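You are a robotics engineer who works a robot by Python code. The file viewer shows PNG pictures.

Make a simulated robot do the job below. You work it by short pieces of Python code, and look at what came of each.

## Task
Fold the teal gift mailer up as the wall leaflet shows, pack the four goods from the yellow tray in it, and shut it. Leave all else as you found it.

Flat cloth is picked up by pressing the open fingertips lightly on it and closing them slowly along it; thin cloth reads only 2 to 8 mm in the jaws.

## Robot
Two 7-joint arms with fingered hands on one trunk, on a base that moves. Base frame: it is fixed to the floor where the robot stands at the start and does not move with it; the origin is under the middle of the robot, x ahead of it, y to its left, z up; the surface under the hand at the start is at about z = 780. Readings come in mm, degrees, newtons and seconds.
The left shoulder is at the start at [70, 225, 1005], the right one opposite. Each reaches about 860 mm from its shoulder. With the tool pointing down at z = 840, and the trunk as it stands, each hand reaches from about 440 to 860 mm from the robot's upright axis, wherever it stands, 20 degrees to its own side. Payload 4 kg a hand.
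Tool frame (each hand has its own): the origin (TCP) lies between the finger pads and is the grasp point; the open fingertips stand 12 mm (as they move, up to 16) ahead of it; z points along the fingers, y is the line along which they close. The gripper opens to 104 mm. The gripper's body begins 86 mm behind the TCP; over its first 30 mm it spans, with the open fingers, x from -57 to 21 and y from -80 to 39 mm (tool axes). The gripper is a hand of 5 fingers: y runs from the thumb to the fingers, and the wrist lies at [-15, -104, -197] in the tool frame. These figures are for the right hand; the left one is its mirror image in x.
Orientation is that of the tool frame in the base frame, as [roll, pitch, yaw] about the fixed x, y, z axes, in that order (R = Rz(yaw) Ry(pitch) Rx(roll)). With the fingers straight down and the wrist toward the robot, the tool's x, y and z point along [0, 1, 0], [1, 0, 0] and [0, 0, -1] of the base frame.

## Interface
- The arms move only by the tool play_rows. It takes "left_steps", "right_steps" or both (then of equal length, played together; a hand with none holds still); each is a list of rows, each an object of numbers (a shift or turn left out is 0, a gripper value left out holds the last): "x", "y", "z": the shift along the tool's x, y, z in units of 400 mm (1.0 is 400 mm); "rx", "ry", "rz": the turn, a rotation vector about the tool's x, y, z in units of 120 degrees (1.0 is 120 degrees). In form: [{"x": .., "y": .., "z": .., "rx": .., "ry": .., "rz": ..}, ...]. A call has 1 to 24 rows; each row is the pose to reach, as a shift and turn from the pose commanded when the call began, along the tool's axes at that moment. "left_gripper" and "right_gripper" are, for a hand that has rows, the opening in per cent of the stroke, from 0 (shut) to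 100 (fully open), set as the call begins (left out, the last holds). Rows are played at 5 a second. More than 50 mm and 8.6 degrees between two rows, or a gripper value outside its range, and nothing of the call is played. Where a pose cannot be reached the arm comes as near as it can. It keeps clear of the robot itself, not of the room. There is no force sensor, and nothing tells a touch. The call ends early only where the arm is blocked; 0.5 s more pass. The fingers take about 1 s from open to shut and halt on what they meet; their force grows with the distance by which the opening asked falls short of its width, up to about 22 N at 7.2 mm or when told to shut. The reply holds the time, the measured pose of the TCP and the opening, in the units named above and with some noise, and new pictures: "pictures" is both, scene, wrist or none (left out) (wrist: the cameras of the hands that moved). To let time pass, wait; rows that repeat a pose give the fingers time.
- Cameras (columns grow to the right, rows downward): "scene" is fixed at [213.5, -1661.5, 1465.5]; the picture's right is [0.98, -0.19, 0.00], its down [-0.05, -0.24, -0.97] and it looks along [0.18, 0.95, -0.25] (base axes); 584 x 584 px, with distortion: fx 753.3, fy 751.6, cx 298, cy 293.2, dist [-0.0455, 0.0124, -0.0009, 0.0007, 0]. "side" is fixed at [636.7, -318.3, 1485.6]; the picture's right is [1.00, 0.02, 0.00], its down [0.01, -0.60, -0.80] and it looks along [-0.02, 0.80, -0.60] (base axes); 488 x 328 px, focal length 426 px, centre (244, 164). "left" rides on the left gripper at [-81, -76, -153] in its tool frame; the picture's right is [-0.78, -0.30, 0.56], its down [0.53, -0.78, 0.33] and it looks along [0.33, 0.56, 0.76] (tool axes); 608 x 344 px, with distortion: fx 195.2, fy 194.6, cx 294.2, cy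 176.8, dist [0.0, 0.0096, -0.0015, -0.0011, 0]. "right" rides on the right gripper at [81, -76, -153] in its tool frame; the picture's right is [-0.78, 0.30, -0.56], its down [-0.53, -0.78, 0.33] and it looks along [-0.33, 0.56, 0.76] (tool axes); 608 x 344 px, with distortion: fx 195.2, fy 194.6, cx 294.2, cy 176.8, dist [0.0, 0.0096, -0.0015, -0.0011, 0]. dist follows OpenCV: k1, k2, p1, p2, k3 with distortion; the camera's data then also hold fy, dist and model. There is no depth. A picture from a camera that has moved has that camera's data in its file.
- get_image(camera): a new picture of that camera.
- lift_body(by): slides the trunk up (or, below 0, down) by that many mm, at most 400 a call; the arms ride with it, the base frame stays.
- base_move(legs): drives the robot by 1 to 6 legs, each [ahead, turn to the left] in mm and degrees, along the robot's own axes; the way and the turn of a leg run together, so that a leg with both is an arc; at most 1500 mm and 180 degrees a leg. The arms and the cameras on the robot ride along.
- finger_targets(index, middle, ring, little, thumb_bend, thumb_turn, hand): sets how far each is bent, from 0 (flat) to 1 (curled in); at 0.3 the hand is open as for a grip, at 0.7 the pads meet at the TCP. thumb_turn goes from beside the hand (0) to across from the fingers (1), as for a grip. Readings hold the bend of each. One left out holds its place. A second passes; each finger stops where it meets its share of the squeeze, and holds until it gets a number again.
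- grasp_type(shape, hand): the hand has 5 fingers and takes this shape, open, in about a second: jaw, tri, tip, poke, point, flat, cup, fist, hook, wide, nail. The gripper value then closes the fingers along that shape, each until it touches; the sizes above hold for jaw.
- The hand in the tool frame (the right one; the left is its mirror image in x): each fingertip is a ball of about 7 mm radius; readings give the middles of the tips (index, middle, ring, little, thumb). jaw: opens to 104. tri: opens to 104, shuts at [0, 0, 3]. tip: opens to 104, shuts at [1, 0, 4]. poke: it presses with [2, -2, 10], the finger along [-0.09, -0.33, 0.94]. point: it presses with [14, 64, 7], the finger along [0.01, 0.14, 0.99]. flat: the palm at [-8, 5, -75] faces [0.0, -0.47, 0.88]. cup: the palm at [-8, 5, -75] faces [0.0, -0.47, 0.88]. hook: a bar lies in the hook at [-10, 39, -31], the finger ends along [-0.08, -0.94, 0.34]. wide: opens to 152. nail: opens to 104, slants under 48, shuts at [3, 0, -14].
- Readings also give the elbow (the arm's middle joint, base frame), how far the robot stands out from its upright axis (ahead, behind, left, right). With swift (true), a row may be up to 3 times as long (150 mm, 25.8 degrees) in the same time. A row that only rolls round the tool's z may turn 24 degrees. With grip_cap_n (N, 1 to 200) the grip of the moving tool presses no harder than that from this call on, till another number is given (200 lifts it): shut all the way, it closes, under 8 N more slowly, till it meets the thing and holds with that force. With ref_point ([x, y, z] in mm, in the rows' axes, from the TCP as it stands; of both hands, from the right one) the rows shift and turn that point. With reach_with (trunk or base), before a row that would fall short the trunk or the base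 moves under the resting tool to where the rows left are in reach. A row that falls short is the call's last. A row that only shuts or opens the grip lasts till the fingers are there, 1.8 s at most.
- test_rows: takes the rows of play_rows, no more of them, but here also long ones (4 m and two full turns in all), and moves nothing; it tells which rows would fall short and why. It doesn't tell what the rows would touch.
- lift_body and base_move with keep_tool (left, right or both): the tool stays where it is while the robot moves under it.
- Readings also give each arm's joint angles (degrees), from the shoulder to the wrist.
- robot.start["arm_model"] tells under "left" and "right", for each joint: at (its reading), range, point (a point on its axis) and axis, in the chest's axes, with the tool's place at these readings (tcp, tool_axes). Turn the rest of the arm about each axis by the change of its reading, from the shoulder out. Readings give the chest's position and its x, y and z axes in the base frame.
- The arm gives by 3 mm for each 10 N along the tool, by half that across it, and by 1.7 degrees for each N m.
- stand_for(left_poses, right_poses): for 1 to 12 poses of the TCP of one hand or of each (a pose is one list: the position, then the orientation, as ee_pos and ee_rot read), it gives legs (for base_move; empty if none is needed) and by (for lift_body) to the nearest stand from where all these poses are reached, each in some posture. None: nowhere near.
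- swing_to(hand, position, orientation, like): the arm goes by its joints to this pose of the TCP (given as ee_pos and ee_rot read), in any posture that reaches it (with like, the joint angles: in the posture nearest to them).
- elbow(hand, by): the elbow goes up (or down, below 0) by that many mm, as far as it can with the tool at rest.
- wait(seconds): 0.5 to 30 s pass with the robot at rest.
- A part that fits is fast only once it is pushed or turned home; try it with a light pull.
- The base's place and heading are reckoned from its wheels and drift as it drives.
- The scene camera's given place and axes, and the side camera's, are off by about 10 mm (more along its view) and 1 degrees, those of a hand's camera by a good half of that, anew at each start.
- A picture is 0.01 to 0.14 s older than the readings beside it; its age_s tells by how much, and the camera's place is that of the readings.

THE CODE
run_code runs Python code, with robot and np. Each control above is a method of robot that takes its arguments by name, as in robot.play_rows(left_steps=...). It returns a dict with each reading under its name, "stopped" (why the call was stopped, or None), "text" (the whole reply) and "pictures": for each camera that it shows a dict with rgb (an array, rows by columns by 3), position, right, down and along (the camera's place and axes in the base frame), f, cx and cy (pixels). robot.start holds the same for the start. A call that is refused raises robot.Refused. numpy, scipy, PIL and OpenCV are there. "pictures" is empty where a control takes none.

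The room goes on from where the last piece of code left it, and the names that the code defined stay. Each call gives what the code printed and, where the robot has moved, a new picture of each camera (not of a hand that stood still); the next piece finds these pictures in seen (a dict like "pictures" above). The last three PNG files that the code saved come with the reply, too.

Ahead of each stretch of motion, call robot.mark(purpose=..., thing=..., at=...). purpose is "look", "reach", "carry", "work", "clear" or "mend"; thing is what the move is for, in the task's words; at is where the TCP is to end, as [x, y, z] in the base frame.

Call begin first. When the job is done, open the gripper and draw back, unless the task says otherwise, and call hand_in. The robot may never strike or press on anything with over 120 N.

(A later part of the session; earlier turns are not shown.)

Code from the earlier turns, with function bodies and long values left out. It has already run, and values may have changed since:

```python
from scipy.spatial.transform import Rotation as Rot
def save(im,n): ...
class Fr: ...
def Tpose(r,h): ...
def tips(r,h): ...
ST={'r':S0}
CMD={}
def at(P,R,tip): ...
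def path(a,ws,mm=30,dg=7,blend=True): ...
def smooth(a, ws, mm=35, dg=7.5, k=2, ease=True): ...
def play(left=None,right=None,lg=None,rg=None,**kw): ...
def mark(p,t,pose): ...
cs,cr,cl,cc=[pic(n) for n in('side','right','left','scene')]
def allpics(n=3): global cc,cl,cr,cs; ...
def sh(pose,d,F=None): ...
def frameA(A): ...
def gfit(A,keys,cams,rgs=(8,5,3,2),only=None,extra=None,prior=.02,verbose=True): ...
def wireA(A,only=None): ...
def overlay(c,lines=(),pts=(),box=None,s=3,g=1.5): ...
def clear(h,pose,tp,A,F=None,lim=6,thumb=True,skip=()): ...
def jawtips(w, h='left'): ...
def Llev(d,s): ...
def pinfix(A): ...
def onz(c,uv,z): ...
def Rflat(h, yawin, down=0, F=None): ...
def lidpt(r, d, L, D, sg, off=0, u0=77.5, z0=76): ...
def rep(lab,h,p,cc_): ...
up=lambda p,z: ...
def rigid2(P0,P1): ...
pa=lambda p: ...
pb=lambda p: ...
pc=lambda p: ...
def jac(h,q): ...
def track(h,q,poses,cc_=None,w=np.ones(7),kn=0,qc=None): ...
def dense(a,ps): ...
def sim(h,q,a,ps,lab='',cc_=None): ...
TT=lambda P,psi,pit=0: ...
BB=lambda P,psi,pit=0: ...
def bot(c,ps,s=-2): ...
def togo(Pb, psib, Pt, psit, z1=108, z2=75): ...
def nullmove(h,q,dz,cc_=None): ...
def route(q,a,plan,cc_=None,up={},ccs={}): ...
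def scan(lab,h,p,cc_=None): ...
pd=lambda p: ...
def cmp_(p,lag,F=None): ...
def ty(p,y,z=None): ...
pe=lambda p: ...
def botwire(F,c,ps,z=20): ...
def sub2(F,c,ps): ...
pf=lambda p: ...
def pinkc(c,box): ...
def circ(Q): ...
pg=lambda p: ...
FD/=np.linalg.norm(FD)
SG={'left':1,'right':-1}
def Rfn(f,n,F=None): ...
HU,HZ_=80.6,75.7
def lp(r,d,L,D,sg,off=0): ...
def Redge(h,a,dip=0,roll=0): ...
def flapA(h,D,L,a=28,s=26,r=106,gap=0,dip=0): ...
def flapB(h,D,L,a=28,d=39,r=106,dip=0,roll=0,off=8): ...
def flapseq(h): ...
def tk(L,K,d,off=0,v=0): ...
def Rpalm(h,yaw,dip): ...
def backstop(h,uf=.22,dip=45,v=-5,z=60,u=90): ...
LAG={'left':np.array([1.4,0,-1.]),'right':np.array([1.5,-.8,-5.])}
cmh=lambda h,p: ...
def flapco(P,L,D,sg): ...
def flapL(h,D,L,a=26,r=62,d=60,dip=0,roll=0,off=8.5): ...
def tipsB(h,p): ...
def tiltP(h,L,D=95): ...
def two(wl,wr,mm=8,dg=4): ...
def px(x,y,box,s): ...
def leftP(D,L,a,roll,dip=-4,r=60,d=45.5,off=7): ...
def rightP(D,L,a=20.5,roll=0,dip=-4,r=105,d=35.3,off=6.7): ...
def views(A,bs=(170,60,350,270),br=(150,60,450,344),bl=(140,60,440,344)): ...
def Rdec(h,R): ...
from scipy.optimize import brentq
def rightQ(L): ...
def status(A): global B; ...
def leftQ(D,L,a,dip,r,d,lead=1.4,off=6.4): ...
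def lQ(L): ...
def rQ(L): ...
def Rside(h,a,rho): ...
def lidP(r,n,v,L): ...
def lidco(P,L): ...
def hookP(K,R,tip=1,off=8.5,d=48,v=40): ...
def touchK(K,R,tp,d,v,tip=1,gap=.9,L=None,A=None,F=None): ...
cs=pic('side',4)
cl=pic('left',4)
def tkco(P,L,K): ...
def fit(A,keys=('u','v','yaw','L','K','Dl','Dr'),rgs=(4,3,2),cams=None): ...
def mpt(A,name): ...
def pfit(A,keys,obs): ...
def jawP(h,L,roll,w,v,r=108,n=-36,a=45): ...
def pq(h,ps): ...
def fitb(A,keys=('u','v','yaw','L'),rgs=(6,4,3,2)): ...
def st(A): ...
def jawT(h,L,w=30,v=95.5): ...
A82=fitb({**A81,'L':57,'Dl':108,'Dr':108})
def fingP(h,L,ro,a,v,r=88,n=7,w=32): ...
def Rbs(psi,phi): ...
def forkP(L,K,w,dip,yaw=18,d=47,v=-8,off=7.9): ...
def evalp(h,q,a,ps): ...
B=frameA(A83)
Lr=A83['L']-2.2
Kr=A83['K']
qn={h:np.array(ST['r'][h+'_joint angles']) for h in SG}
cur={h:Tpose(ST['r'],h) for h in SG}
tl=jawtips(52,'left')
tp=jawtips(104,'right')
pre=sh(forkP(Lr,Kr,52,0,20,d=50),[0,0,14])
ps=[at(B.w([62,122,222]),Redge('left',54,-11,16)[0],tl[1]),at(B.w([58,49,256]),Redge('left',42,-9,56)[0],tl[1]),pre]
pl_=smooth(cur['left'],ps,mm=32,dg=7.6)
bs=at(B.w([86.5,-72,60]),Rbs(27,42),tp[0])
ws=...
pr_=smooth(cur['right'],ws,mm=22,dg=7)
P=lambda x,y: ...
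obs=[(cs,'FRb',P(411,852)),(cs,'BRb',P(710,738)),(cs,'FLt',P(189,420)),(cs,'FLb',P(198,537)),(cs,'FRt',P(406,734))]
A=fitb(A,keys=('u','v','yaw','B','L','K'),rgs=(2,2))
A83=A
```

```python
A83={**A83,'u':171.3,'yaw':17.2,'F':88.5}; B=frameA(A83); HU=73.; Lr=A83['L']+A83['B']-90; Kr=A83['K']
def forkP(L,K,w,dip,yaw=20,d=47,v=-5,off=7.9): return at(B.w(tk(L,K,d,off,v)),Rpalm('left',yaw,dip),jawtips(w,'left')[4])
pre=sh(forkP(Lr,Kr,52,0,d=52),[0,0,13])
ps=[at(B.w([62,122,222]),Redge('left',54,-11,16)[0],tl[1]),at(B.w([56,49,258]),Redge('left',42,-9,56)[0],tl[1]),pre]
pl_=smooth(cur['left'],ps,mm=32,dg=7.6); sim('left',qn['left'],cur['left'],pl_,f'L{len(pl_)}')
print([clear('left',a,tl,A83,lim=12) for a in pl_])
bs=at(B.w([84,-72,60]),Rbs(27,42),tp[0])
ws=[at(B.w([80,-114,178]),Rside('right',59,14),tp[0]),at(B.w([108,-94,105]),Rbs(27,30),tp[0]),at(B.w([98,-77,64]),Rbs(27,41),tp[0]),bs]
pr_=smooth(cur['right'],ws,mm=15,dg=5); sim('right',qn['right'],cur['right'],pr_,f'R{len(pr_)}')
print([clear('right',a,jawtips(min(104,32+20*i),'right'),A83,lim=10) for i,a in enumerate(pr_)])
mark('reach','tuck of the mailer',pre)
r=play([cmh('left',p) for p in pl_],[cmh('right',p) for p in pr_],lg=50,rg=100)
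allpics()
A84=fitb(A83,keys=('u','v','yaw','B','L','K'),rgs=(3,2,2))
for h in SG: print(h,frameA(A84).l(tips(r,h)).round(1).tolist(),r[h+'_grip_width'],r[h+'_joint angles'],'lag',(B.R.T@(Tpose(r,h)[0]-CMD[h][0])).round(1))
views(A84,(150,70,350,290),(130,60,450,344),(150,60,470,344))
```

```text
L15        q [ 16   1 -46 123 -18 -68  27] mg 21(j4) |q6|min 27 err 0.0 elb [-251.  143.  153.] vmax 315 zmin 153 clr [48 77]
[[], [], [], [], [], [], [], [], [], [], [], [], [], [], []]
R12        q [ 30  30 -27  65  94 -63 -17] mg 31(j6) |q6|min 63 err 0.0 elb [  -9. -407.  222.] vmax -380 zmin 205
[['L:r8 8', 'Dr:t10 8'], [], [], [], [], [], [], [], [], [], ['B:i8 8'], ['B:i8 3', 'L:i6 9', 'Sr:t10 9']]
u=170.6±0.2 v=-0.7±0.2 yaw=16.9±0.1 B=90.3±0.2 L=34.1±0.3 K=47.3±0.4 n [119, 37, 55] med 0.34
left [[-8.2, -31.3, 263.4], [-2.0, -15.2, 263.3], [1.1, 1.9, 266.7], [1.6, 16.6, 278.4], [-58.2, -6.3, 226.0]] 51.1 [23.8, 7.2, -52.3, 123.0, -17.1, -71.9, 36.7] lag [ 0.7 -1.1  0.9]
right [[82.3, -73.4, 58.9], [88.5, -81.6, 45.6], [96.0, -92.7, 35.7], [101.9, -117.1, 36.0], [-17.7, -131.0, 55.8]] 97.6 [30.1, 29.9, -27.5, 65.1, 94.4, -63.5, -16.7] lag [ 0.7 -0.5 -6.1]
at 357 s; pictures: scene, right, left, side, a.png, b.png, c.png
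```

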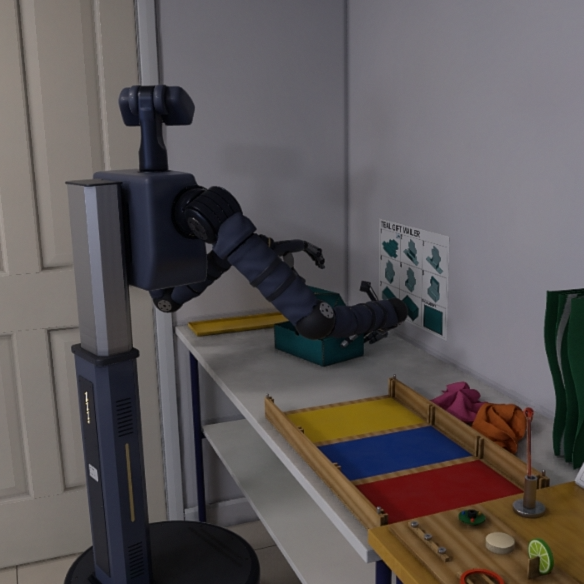

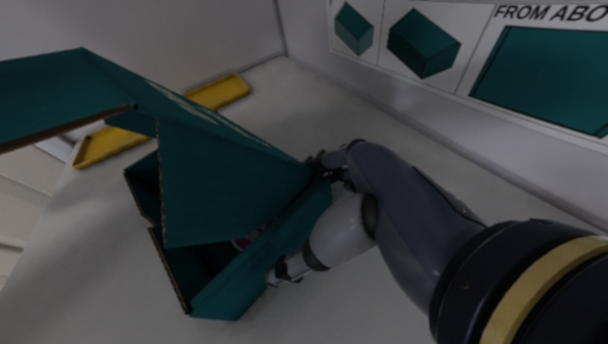

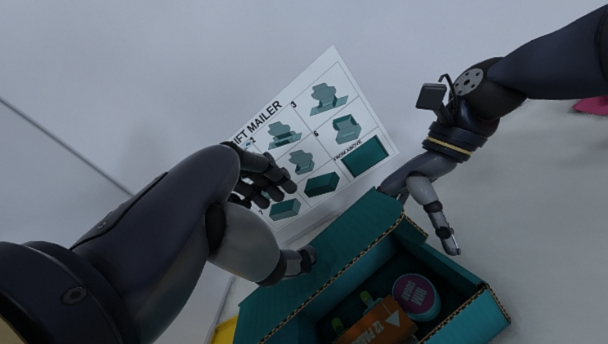

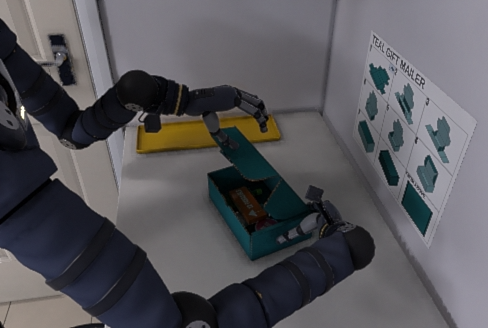

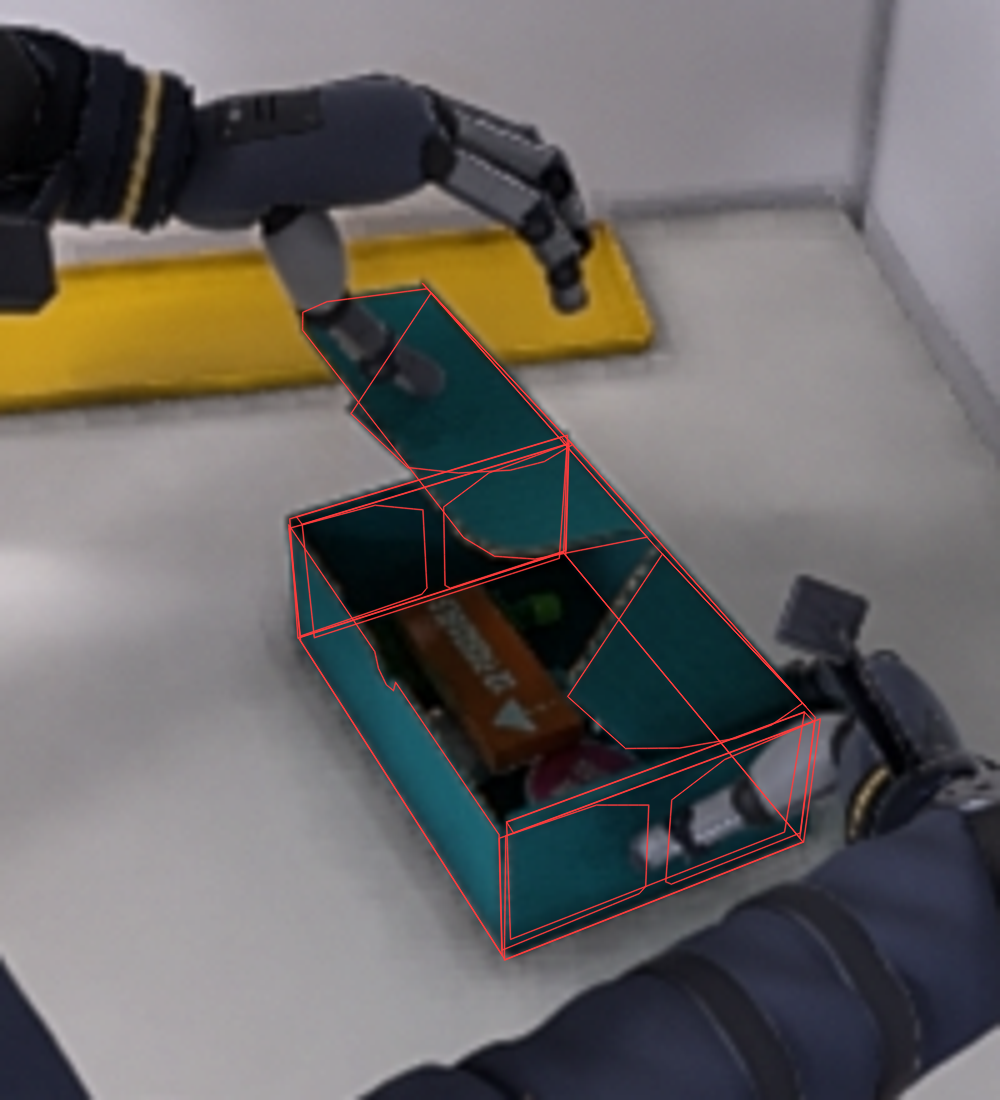

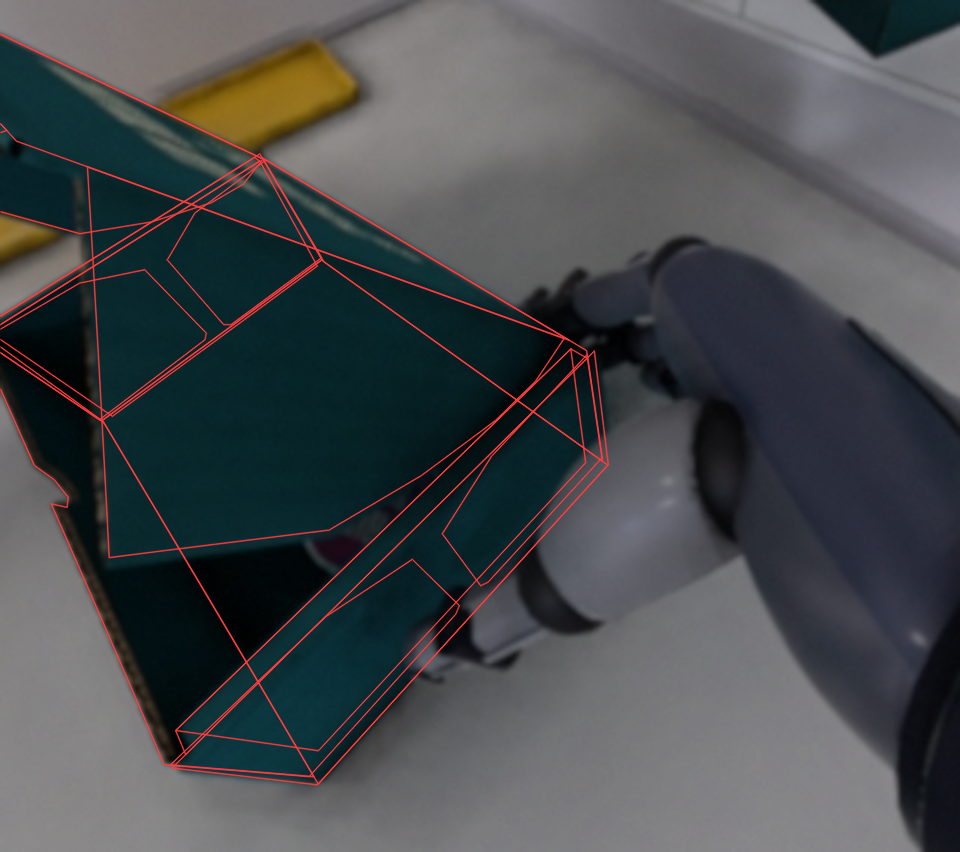

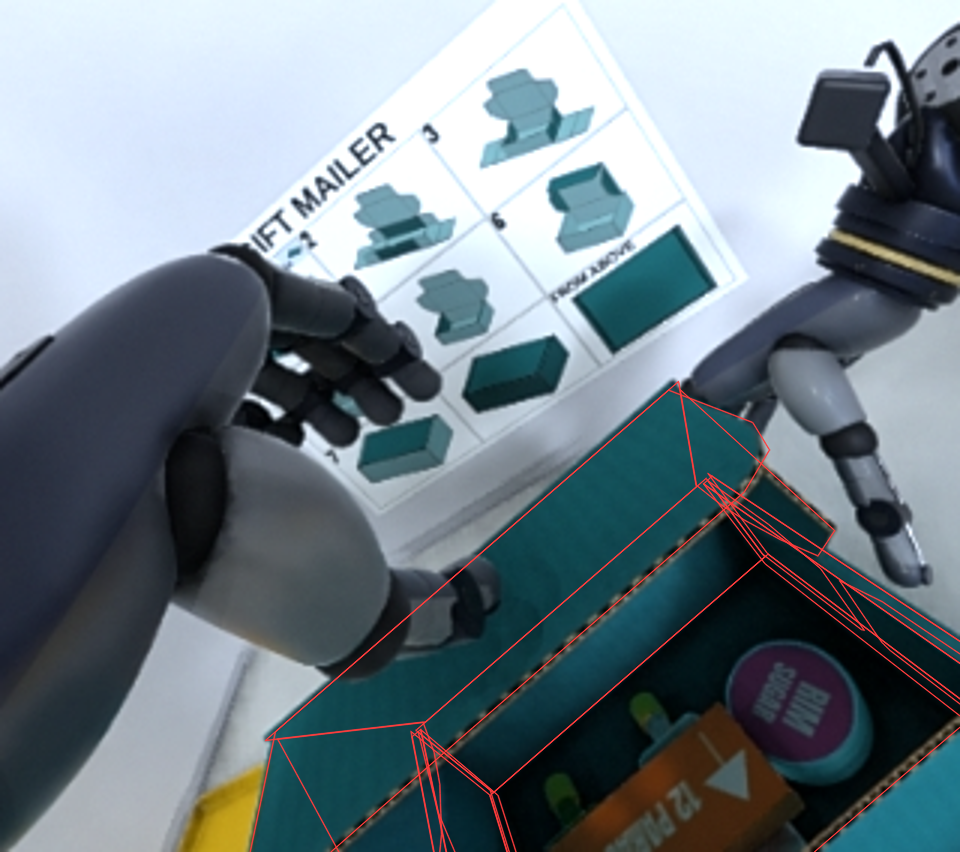

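```python
B=frameA(A84); HU=74.3
qn={h:np.array(ST['r'][h+'_joint angles']) for h in SG}; cur={h:Tpose(ST['r'],h) for h in SG}
LAG['left']=cur['left'][0]-CMD['left'][0]
W=[]
for L,K,d,dp in[(35,48,53,0),(39,57,53,0),(43,69,52,0),(47,82,50,0),(50,95,48,0),(52,109,47,0)]:
    p=forkP(L,K,51,dp,d=d,off=7.4); W.append(p); tl=jawtips(51,'left')
    print(L,K,B.l(tl[4]@p[1].T+p[0]).round(),lidco(B.l(tl@p[1].T+p[0]),L)[:3].round().tolist(),clear('left',p,tl,{**A84,'L':L-.3,'K':K},lim=8))
sim('left',qn['left'],cur['left'],W,'L')
rows=smooth(CMD['left'],[cmh('left',p) for p in W],mm=13,dg=5,k=.3) if False else path(CMD['left'],[cmh('left',p) for p in W],14,5); print(len(rows))
mark('work','tuck of the mailer',W[-1])
r=play(rows)
allpics()
for Lg,Kg in((52,107),(57,105),(47,105)): A=fitb({**A84,'L':Lg,'K':Kg},keys=('u','v','yaw','L','K'),rgs=(5,3,2))
A85={**A84,'L':52,'K':108}
print(B.l(tips(r,'left')).round(1).tolist())
views(A85,(150,90,330,290),(0,40,360,344),(180,100,520,344))
```

```text
35 48 [-61.  -5. 209.] [[188.0, 26.0, -29.0], [185.0, 31.0, -13.0], [186.0, 36.0, 3.0]] ['K:t10 -1']
39 57 [-71.  -5. 191.] [[178.0, 20.0, -29.0], [175.0, 25.0, -13.0], [175.0, 30.0, 3.0]] ['K:t10 -1']
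43 69 [-76.  -5. 169.] [[165.0, 14.0, -29.0], [161.0, 19.0, -13.0], [161.0, 24.0, 3.0]] ['K:t10 -1']
47 82 [-76.  -5. 149.] [[149.0, 11.0, -29.0], [145.0, 15.0, -13.0], [144.0, 20.0, 3.0]] ['L:i8 4', 'K:t10 -1']
50 95 [-71.  -5. 134.] [[135.0, 11.0, -29.0], [130.0, 15.0, -13.0], [130.0, 19.0, 3.0]] ['L:i8 2', 'K:t10 -1']
52 109 [-63.  -5. 123.] [[121.0, 12.0, -29.0], [117.0, 16.0, -13.0], [116.0, 20.0, 3.0]] ['L:i8 4', 'K:t10 -1']
L          q [ 15  12 -55 113 -27 -55  46] mg 22(j4) |q6|min 55 err 0.0 elb [-284.  195.  154.] vmax 195 zmin 153 clr [178 213]
11
u=174.1±0.1 v=0.4±0.2 yaw=16.8±0.1 L=53.2±0.3 K=103.7±0.6 n [95, 32, 44] med 0.26
u=174.1±0.1 v=0.4±0.2 yaw=16.8±0.1 L=53.2±0.3 K=103.8±0.5 n [94, 33, 44] med 0.25
u=173.8±0.1 v=0.5±0.2 yaw=17.0±0.1 L=51.3±0.1 K=99.5±0.2 n [93, 41, 38] med 0.22
[[-15.3, -31.0, 160.4], [-9.1, -14.9, 160.2], [-6.1, 2.2, 163.5], [-5.5, 16.9, 175.3], [-67.9, -7.1, 122.4]]
at 361 s; pictures: scene, left, side, a.png, b.png, c.png
```

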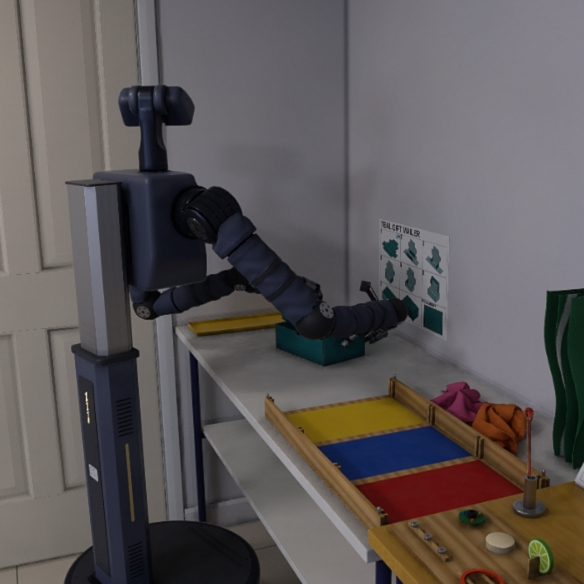

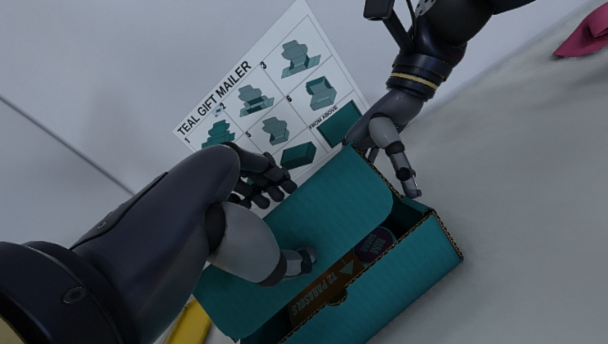

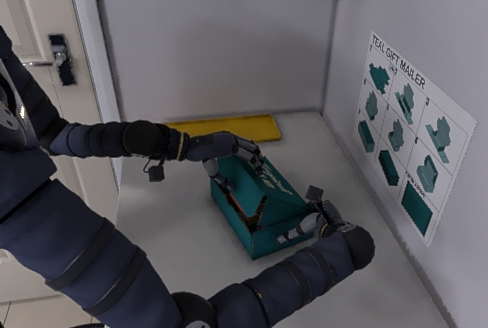

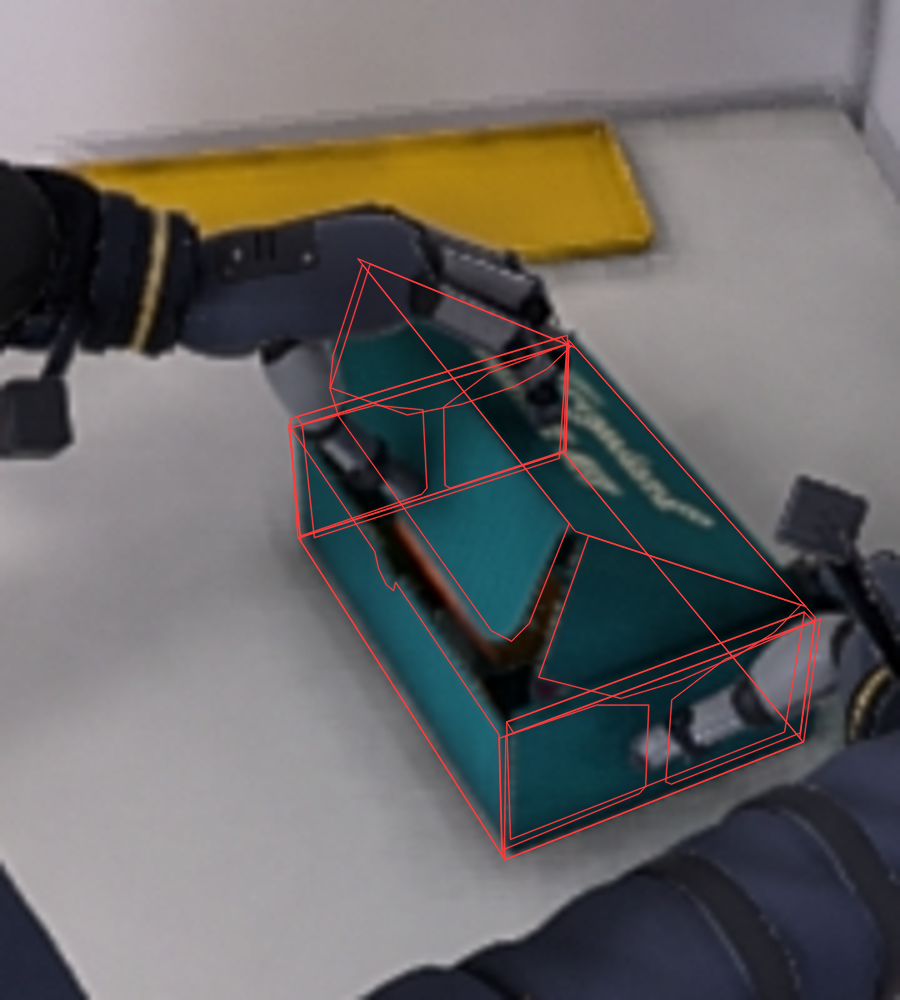

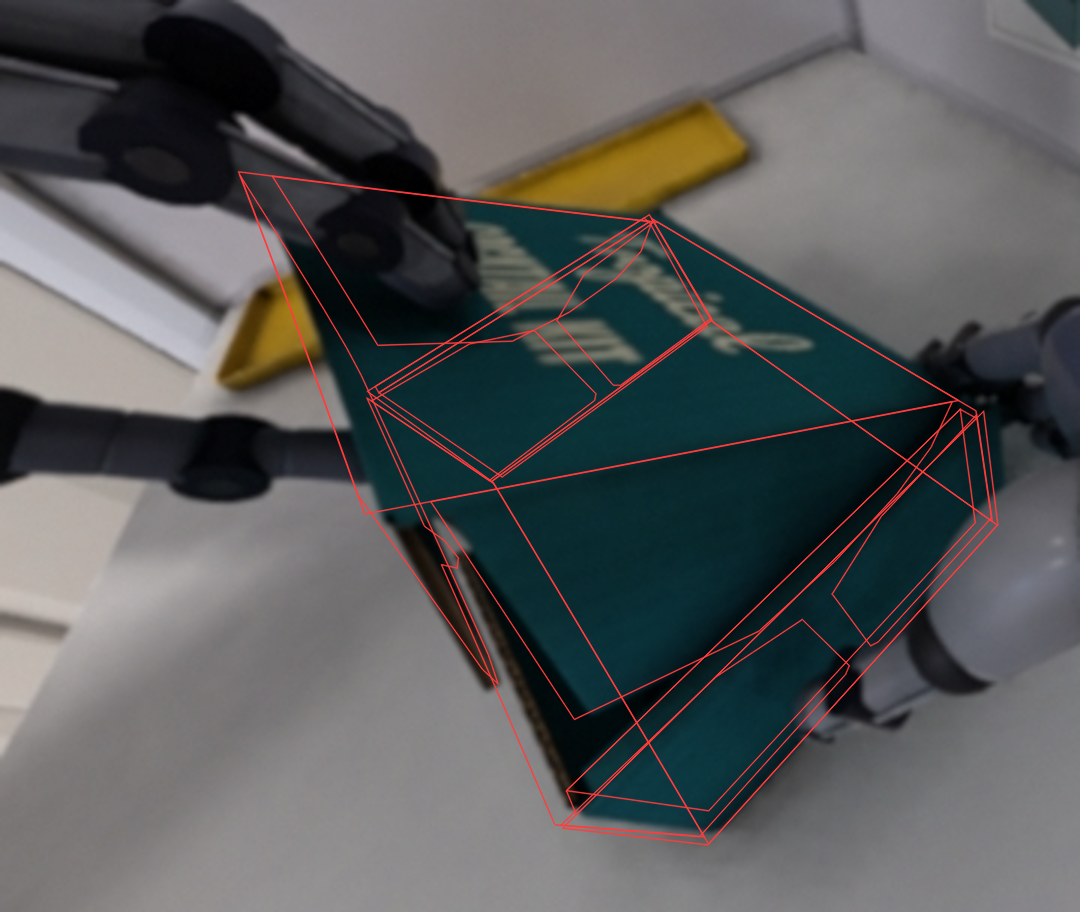

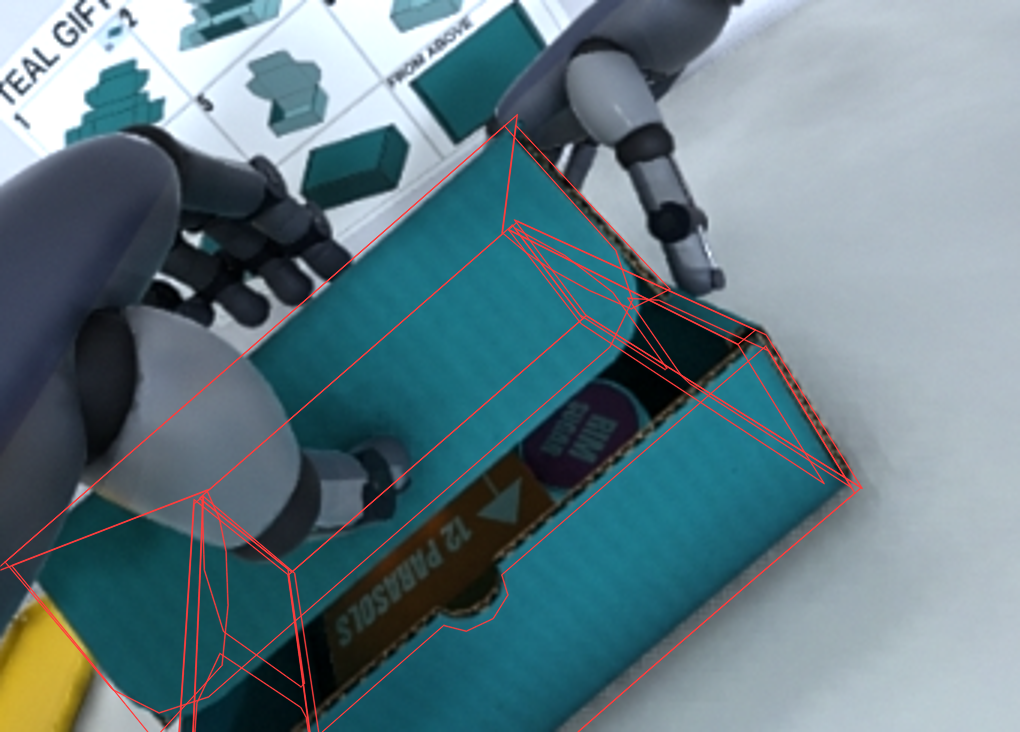

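```python
A85=fitb({**A84,'u':174.1,'v':.4,'yaw':16.8,'L':53.2,'K':103.7},keys=('u','v','yaw','B','L','K'),rgs=(3,2,2))
A85=gfit(A85,['F'],[cr,cl],rgs=(3,2),only=('F',))
B=frameA(A85); HU=74.7+74.9*np.cos(np.radians(A85['B'])); Lw=A85['L']+A85['B']-90; print(HU,Lw)
print(tkco(B.l(tips(ST['r'],'left')),Lw,A85['K'])[4].round(1),lidco(B.l(tips(ST['r'],'left')),Lw)[:4].round(1).tolist(),ST['r']['left_fingertips'],ST['r']['left_grip_width'])
p=Tpose(ST['r'],'left'); print('lag',(B.R.T@(p[0]-CMD['left'][0])).round(1),np.degrees(B.R.T@Rot.from_matrix(p[1]@CMD['left'][1].T).as_rotvec()).round(1),B.l(tips(ST['r'],'right'))[0].round(1))
print('edge',tk(Lw,A85['K'],69).round(1),'rho',np.hypot(*(tk(Lw,A85['K'],69)-[HU,0,HZ_])[[0,2]]).round(1),'span',HU+74.7+74.9*np.cos(np.radians(A85['F']))-.9)
views(A85,(150,90,330,290),(0,40,360,344),(180,100,520,344))
```

```text
u=174.0±0.2 v=0.4±0.1 yaw=16.9±0.1 B=88.3±0.4 L=56.1±0.6 K=102.3±0.6 n [94, 35, 41] med 0.18
F=89.5±0.2 n [0, 11] med 0.22
76.90904021370275 54.441502551744065
[46.7 12.7 -7.1] [[127.2, 13.2, -31.1], [122.1, 16.6, -14.9], [121.5, 21.1, 2.2], [127.8, 31.0, 16.9]] [[-6.4, 33.0, 3.9], [10.9, 33.2, 4.2], [28.0, 32.7, -0.2], [42.0, 35.7, -12.4], [-1.6, -36.0, 2.6]] 54.5
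lag [-0.6 -2.2  1.5] [0.  0.4 0.2] [ 78.8 -72.6  59.1]
edge [-68.6   0.   96.8] rho 147.0 span 151.39789333883678
at 361 s; pictures: a.png, b.png, c.png
```

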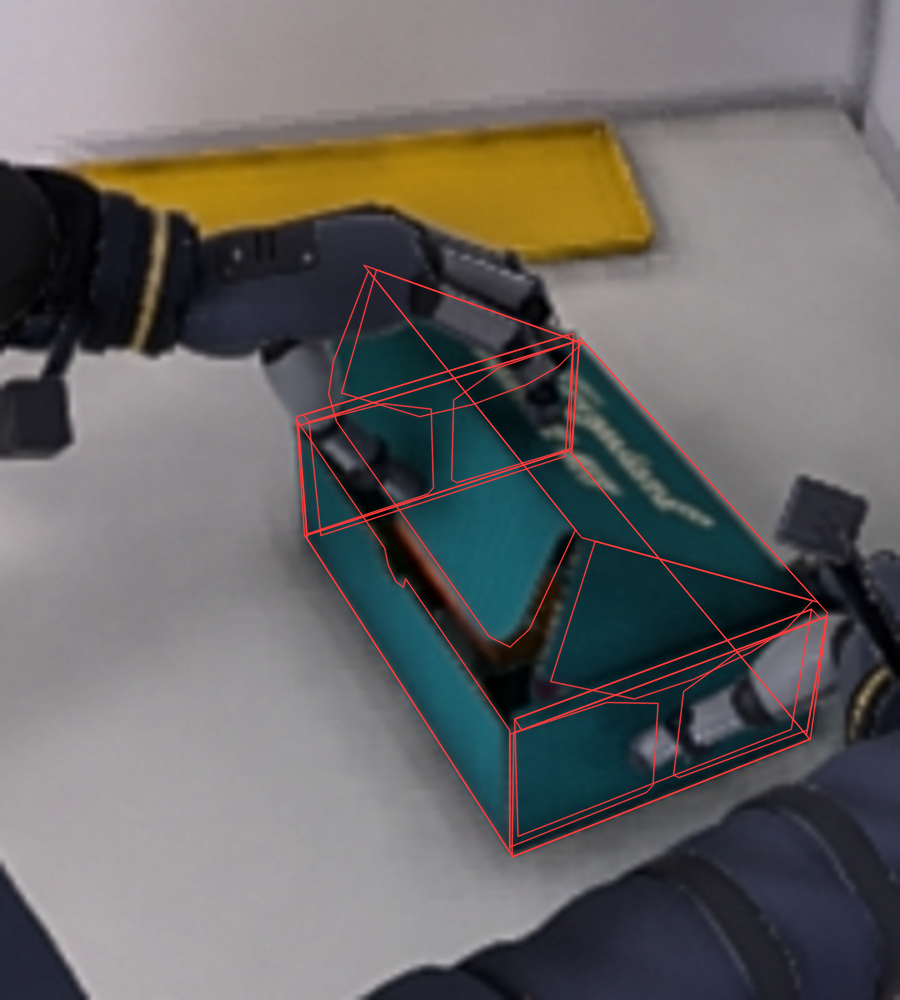

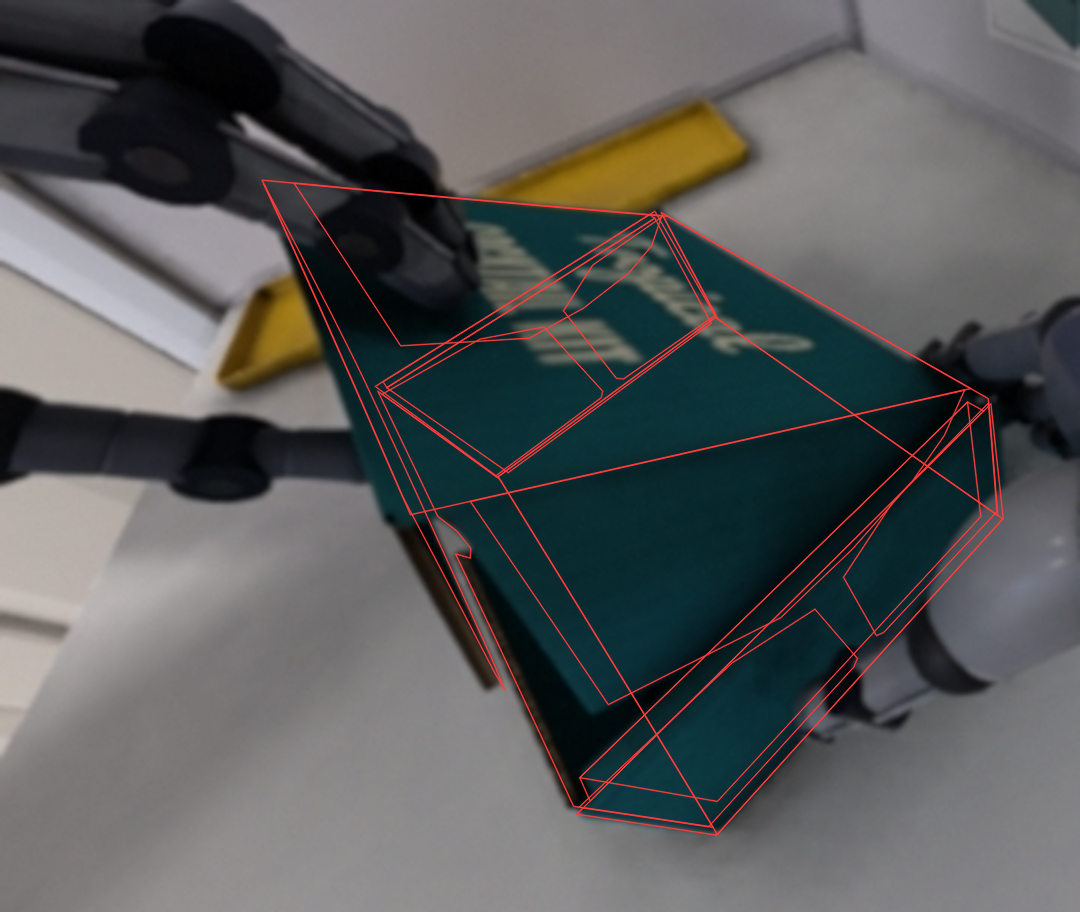

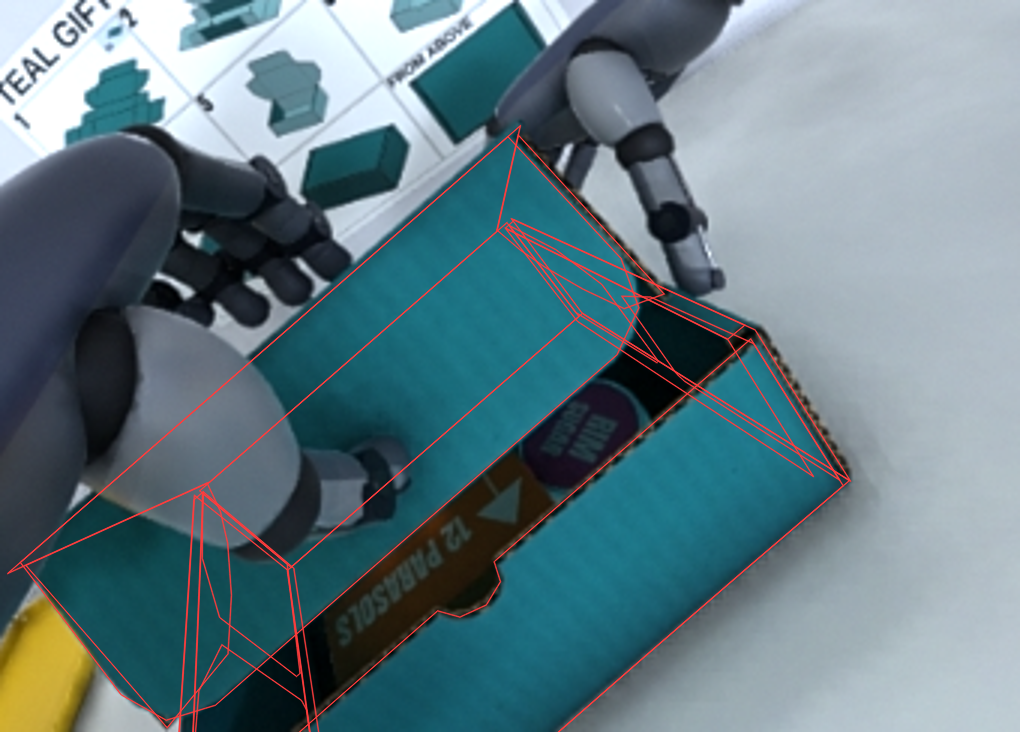

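```python
HU=75.3
t0=B.l(tips(ST['r'],'left'))[4]; print(t0.round(1))
rho0=np.hypot(t0[0]-HU,t0[2]-HZ_); a0=np.degrees(np.arctan2(t0[2]-HZ_,HU-t0[0])); print(rho0,a0)
base=CMD['left']; rows=[]
for dr,a in[(-3,a0-1.5),(-5,a0-4.5),(-5,a0-7.5),(-5,a0-10.5),(-4.5,5)]:
    t=np.array([HU-(rho0+dr)*np.cos(np.radians(a)),t0[1]+1,HZ_+(rho0+dr)*np.sin(np.radians(a))])
    rows.append(sh(base,B.R@(t-t0))); print(t.round(1))
mark('work','lid of the mailer',rows[-1])
r=play(rows)
allpics()
for Lg,Kg in((68,106),(71,106)): A=fitb({**A85,'B':89.5,'L':Lg,'K':Kg},keys=('u','v','yaw','L','K'),rgs=(5,3,2))
A86=A
print(B.l(tips(r,'left')).round(1).tolist())
save(overlay(cs,[],[],(170,130,330,280),6,1.6),'a.png'); save(overlay(cr,wireA(A86),[],(60,60,360,344),3.2,2),'b.png'); save(overlay(cl,[],[],(200,120,500,344),3.6,1.4),'c.png')
```

```text
[-71.5  -7.1 122.4]
154.01832085509145 17.63863016384026
[-69.8  -6.1 117.7]
[-69.8  -6.1 109.6]
[-71.4  -6.1 101.9]
[-72.6  -6.1  94.2]
[-73.6  -6.1  88.7]
u=173.8±0.2 v=0.3±0.2 yaw=14.9±0.1 L=65.9±0.2 K=103.7±0.8 n [96, 32, 39] med 0.46
u=173.8±0.2 v=0.3±0.2 yaw=15.0±0.1 L=68.8±0.7 K=104.1±0.6 n [96, 27, 45] med 0.53
[[-19.3, -27.3, 127.4], [-14.8, -12.0, 126.8], [-11.7, 5.1, 130.1], [-11.2, 19.8, 141.8], [-70.9, -3.6, 89.5]]
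at 362 s; pictures: scene, left, side, a.png, b.png, c.png
```

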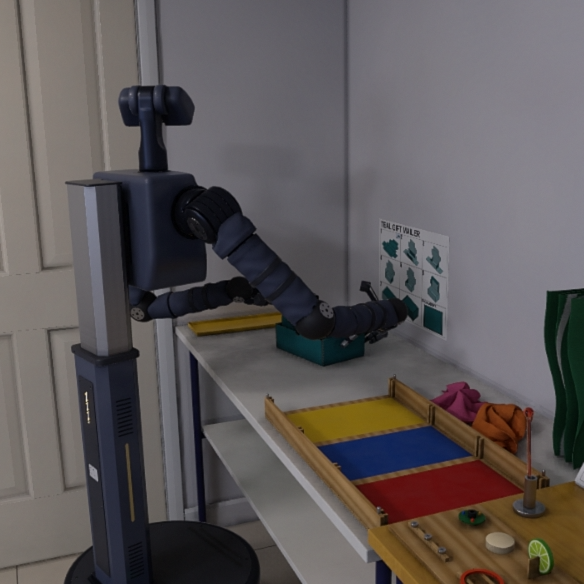

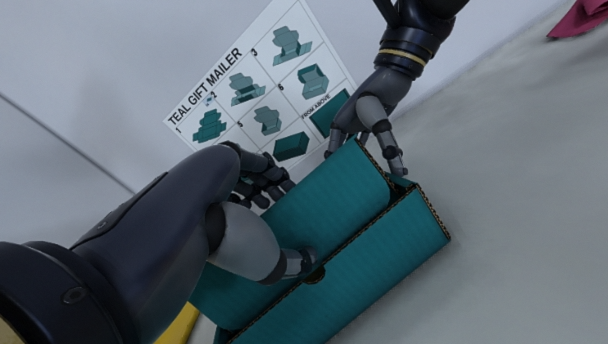

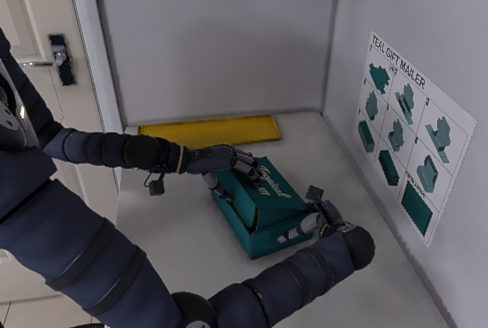

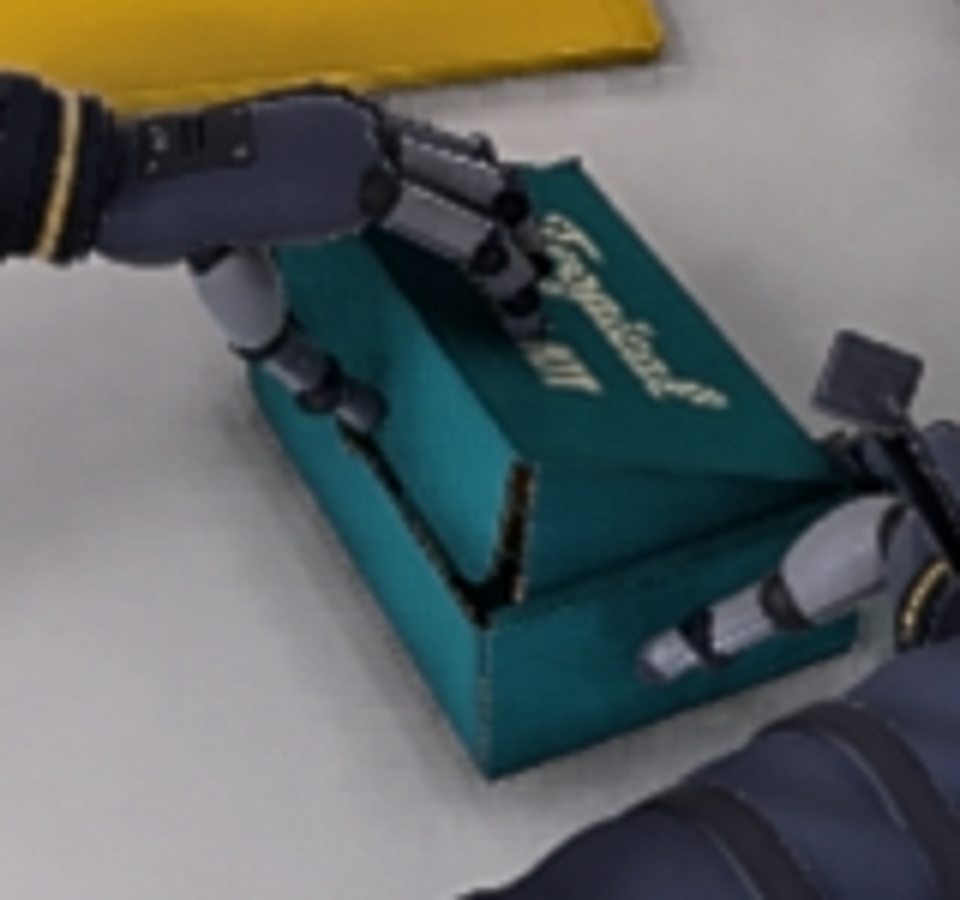

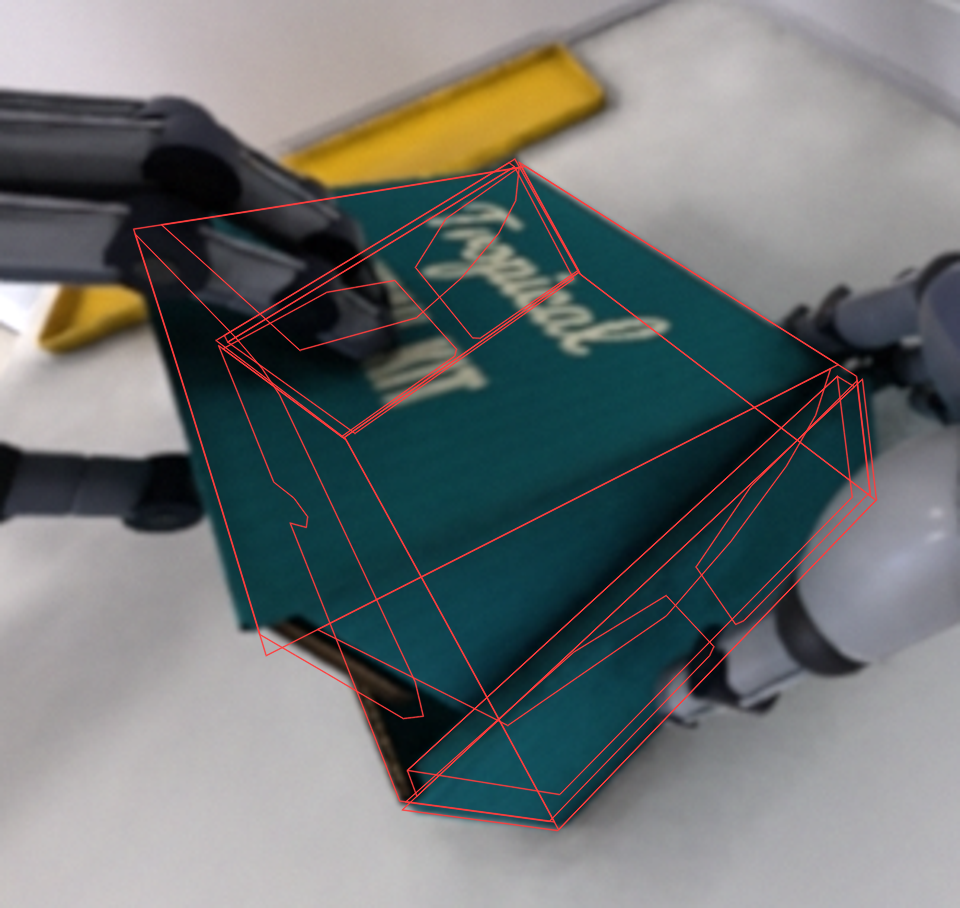

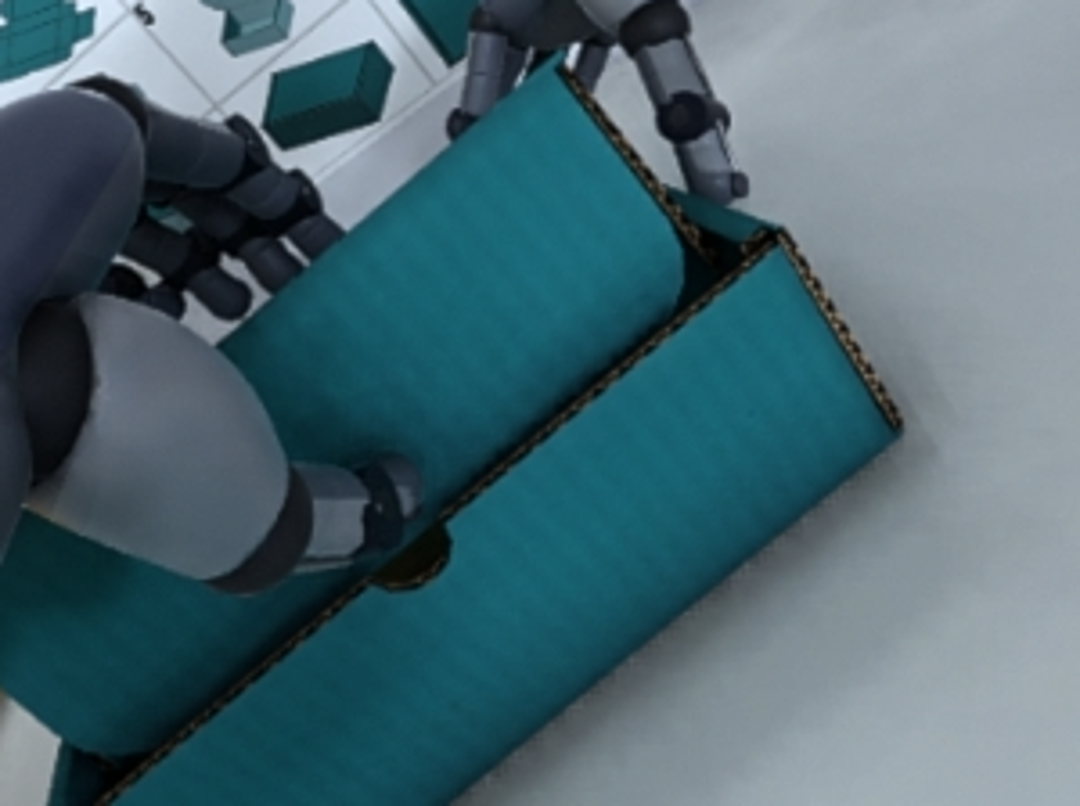

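```python
A86=fitb({**A86,'L':65.5,'K':104.5},keys=('u','v','yaw','B','L','K'),rgs=(3,2,2))
B=frameA(A86); HU=74.7+74.9*np.cos(np.radians(A86['B'])); Lw=A86['L']+A86['B']-90; print(HU,Lw,'edge',tk(Lw,A86['K'],69).round(1))
tl=np.array(ST['r']['left_fingertips']); print(lidco(B.l(tips(ST['r'],'left')),Lw).round(1).tolist(),B.l(tips(ST['r'],'left'))[4].round(1))
qn={h:np.array(ST['r'][h+'_joint angles']) for h in SG}; cur={h:Tpose(ST['r'],h) for h in SG}
LAG['left']=cur['left'][0]-CMD['left'][0]
f=B.R.T@cur['left'][1]@FD; yw=np.degrees(np.arctan2(-f[1],f[0])); print(yw,np.degrees(np.arcsin(-f[2])))
r0=lidco(B.l(tips(ST['r'],'left')),Lw)[1]
def pressP(L,n=7.5,zt=90):
    def mk(dp):
        R=Rpalm('left',yw,dp); p=at(B.w(lidP(r0[0],10,r0[2],L)),R,tl[1]); m=lidco(B.l(tl[:3]@R.T+p[0]),L)[:,1].min()
        return at(B.w(lidP(r0[0],10+n-m,r0[2],L)),R,tl[1])
    dp=brentq(lambda d:B.l(tl[4]@mk(d)[1].T+mk(d)[0])[2]-zt,-15,60); return mk(dp),dp
W=[]
for L in(69,73,78,83,87,90):
    p,dp=pressP(L); W.append(p); print(L,round(dp),B.l(tl@p[1].T+p[0])[[0,1,4]].round().tolist(),clear('left',p,tl,{**A86,'L':L+90-A86['B'],'K':97},lim=9))
sim('left',qn['left'],cur['left'],W,'L')
views(A86,(170,130,330,280),(60,60,360,344),(200,120,500,344))
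```

```text
u=173.9±0.2 v=0.2±0.2 yaw=14.9±0.1 B=89.0±0.5 L=66.6±0.7 K=102.7±0.9 n [100, 31, 41] med 0.42
75.98339575086285 65.58550156910471 edge [-70.4   0.   68.2]
[[107.1, 8.1, -27.9], [103.2, 9.2, -12.4], [102.4, 13.3, 4.7], [107.2, 23.9, 19.5], [139.1, -48.0, -6.0]] [-70.6  -6.   89.5]
17.797181959117076 0.09812341157864753
69 7 [[-21.0, -28.0, 121.0], [-17.0, -12.0, 121.0], [-77.0, -5.0, 90.0]] ['F:t10 8', 'L:i8 -1', 'K:t10 -0']
73 13 [[-24.0, -28.0, 114.0], [-20.0, -12.0, 114.0], [-83.0, -4.0, 90.0]] ['L:i8 -1', 'K:t10 7']
78 21 [[-27.0, -28.0, 105.0], [-23.0, -12.0, 105.0], [-89.0, -3.0, 90.0]] ['L:i8 -1']
83 29 [[-29.0, -28.0, 96.0], [-26.0, -12.0, 96.0], [-92.0, -3.0, 90.0]] ['L:i8 -1']
87 35 [[-31.0, -28.0, 89.0], [-27.0, -12.0, 89.0], [-94.0, -2.0, 90.0]] ['L:i8 -1']
90 40 [[-31.0, -28.0, 83.0], [-27.0, -12.0, 83.0], [-94.0, -3.0, 90.0]] ['L:i8 -1']
L          q [ 27   2 -50 101   6 -88  31] mg 25(j2) |q6|min 52 err 0.0 elb [-201.  162.  178.] vmax 192 zmin 150 clr [181 216]
at 362 s; pictures: a.png, b.png, c.png
```

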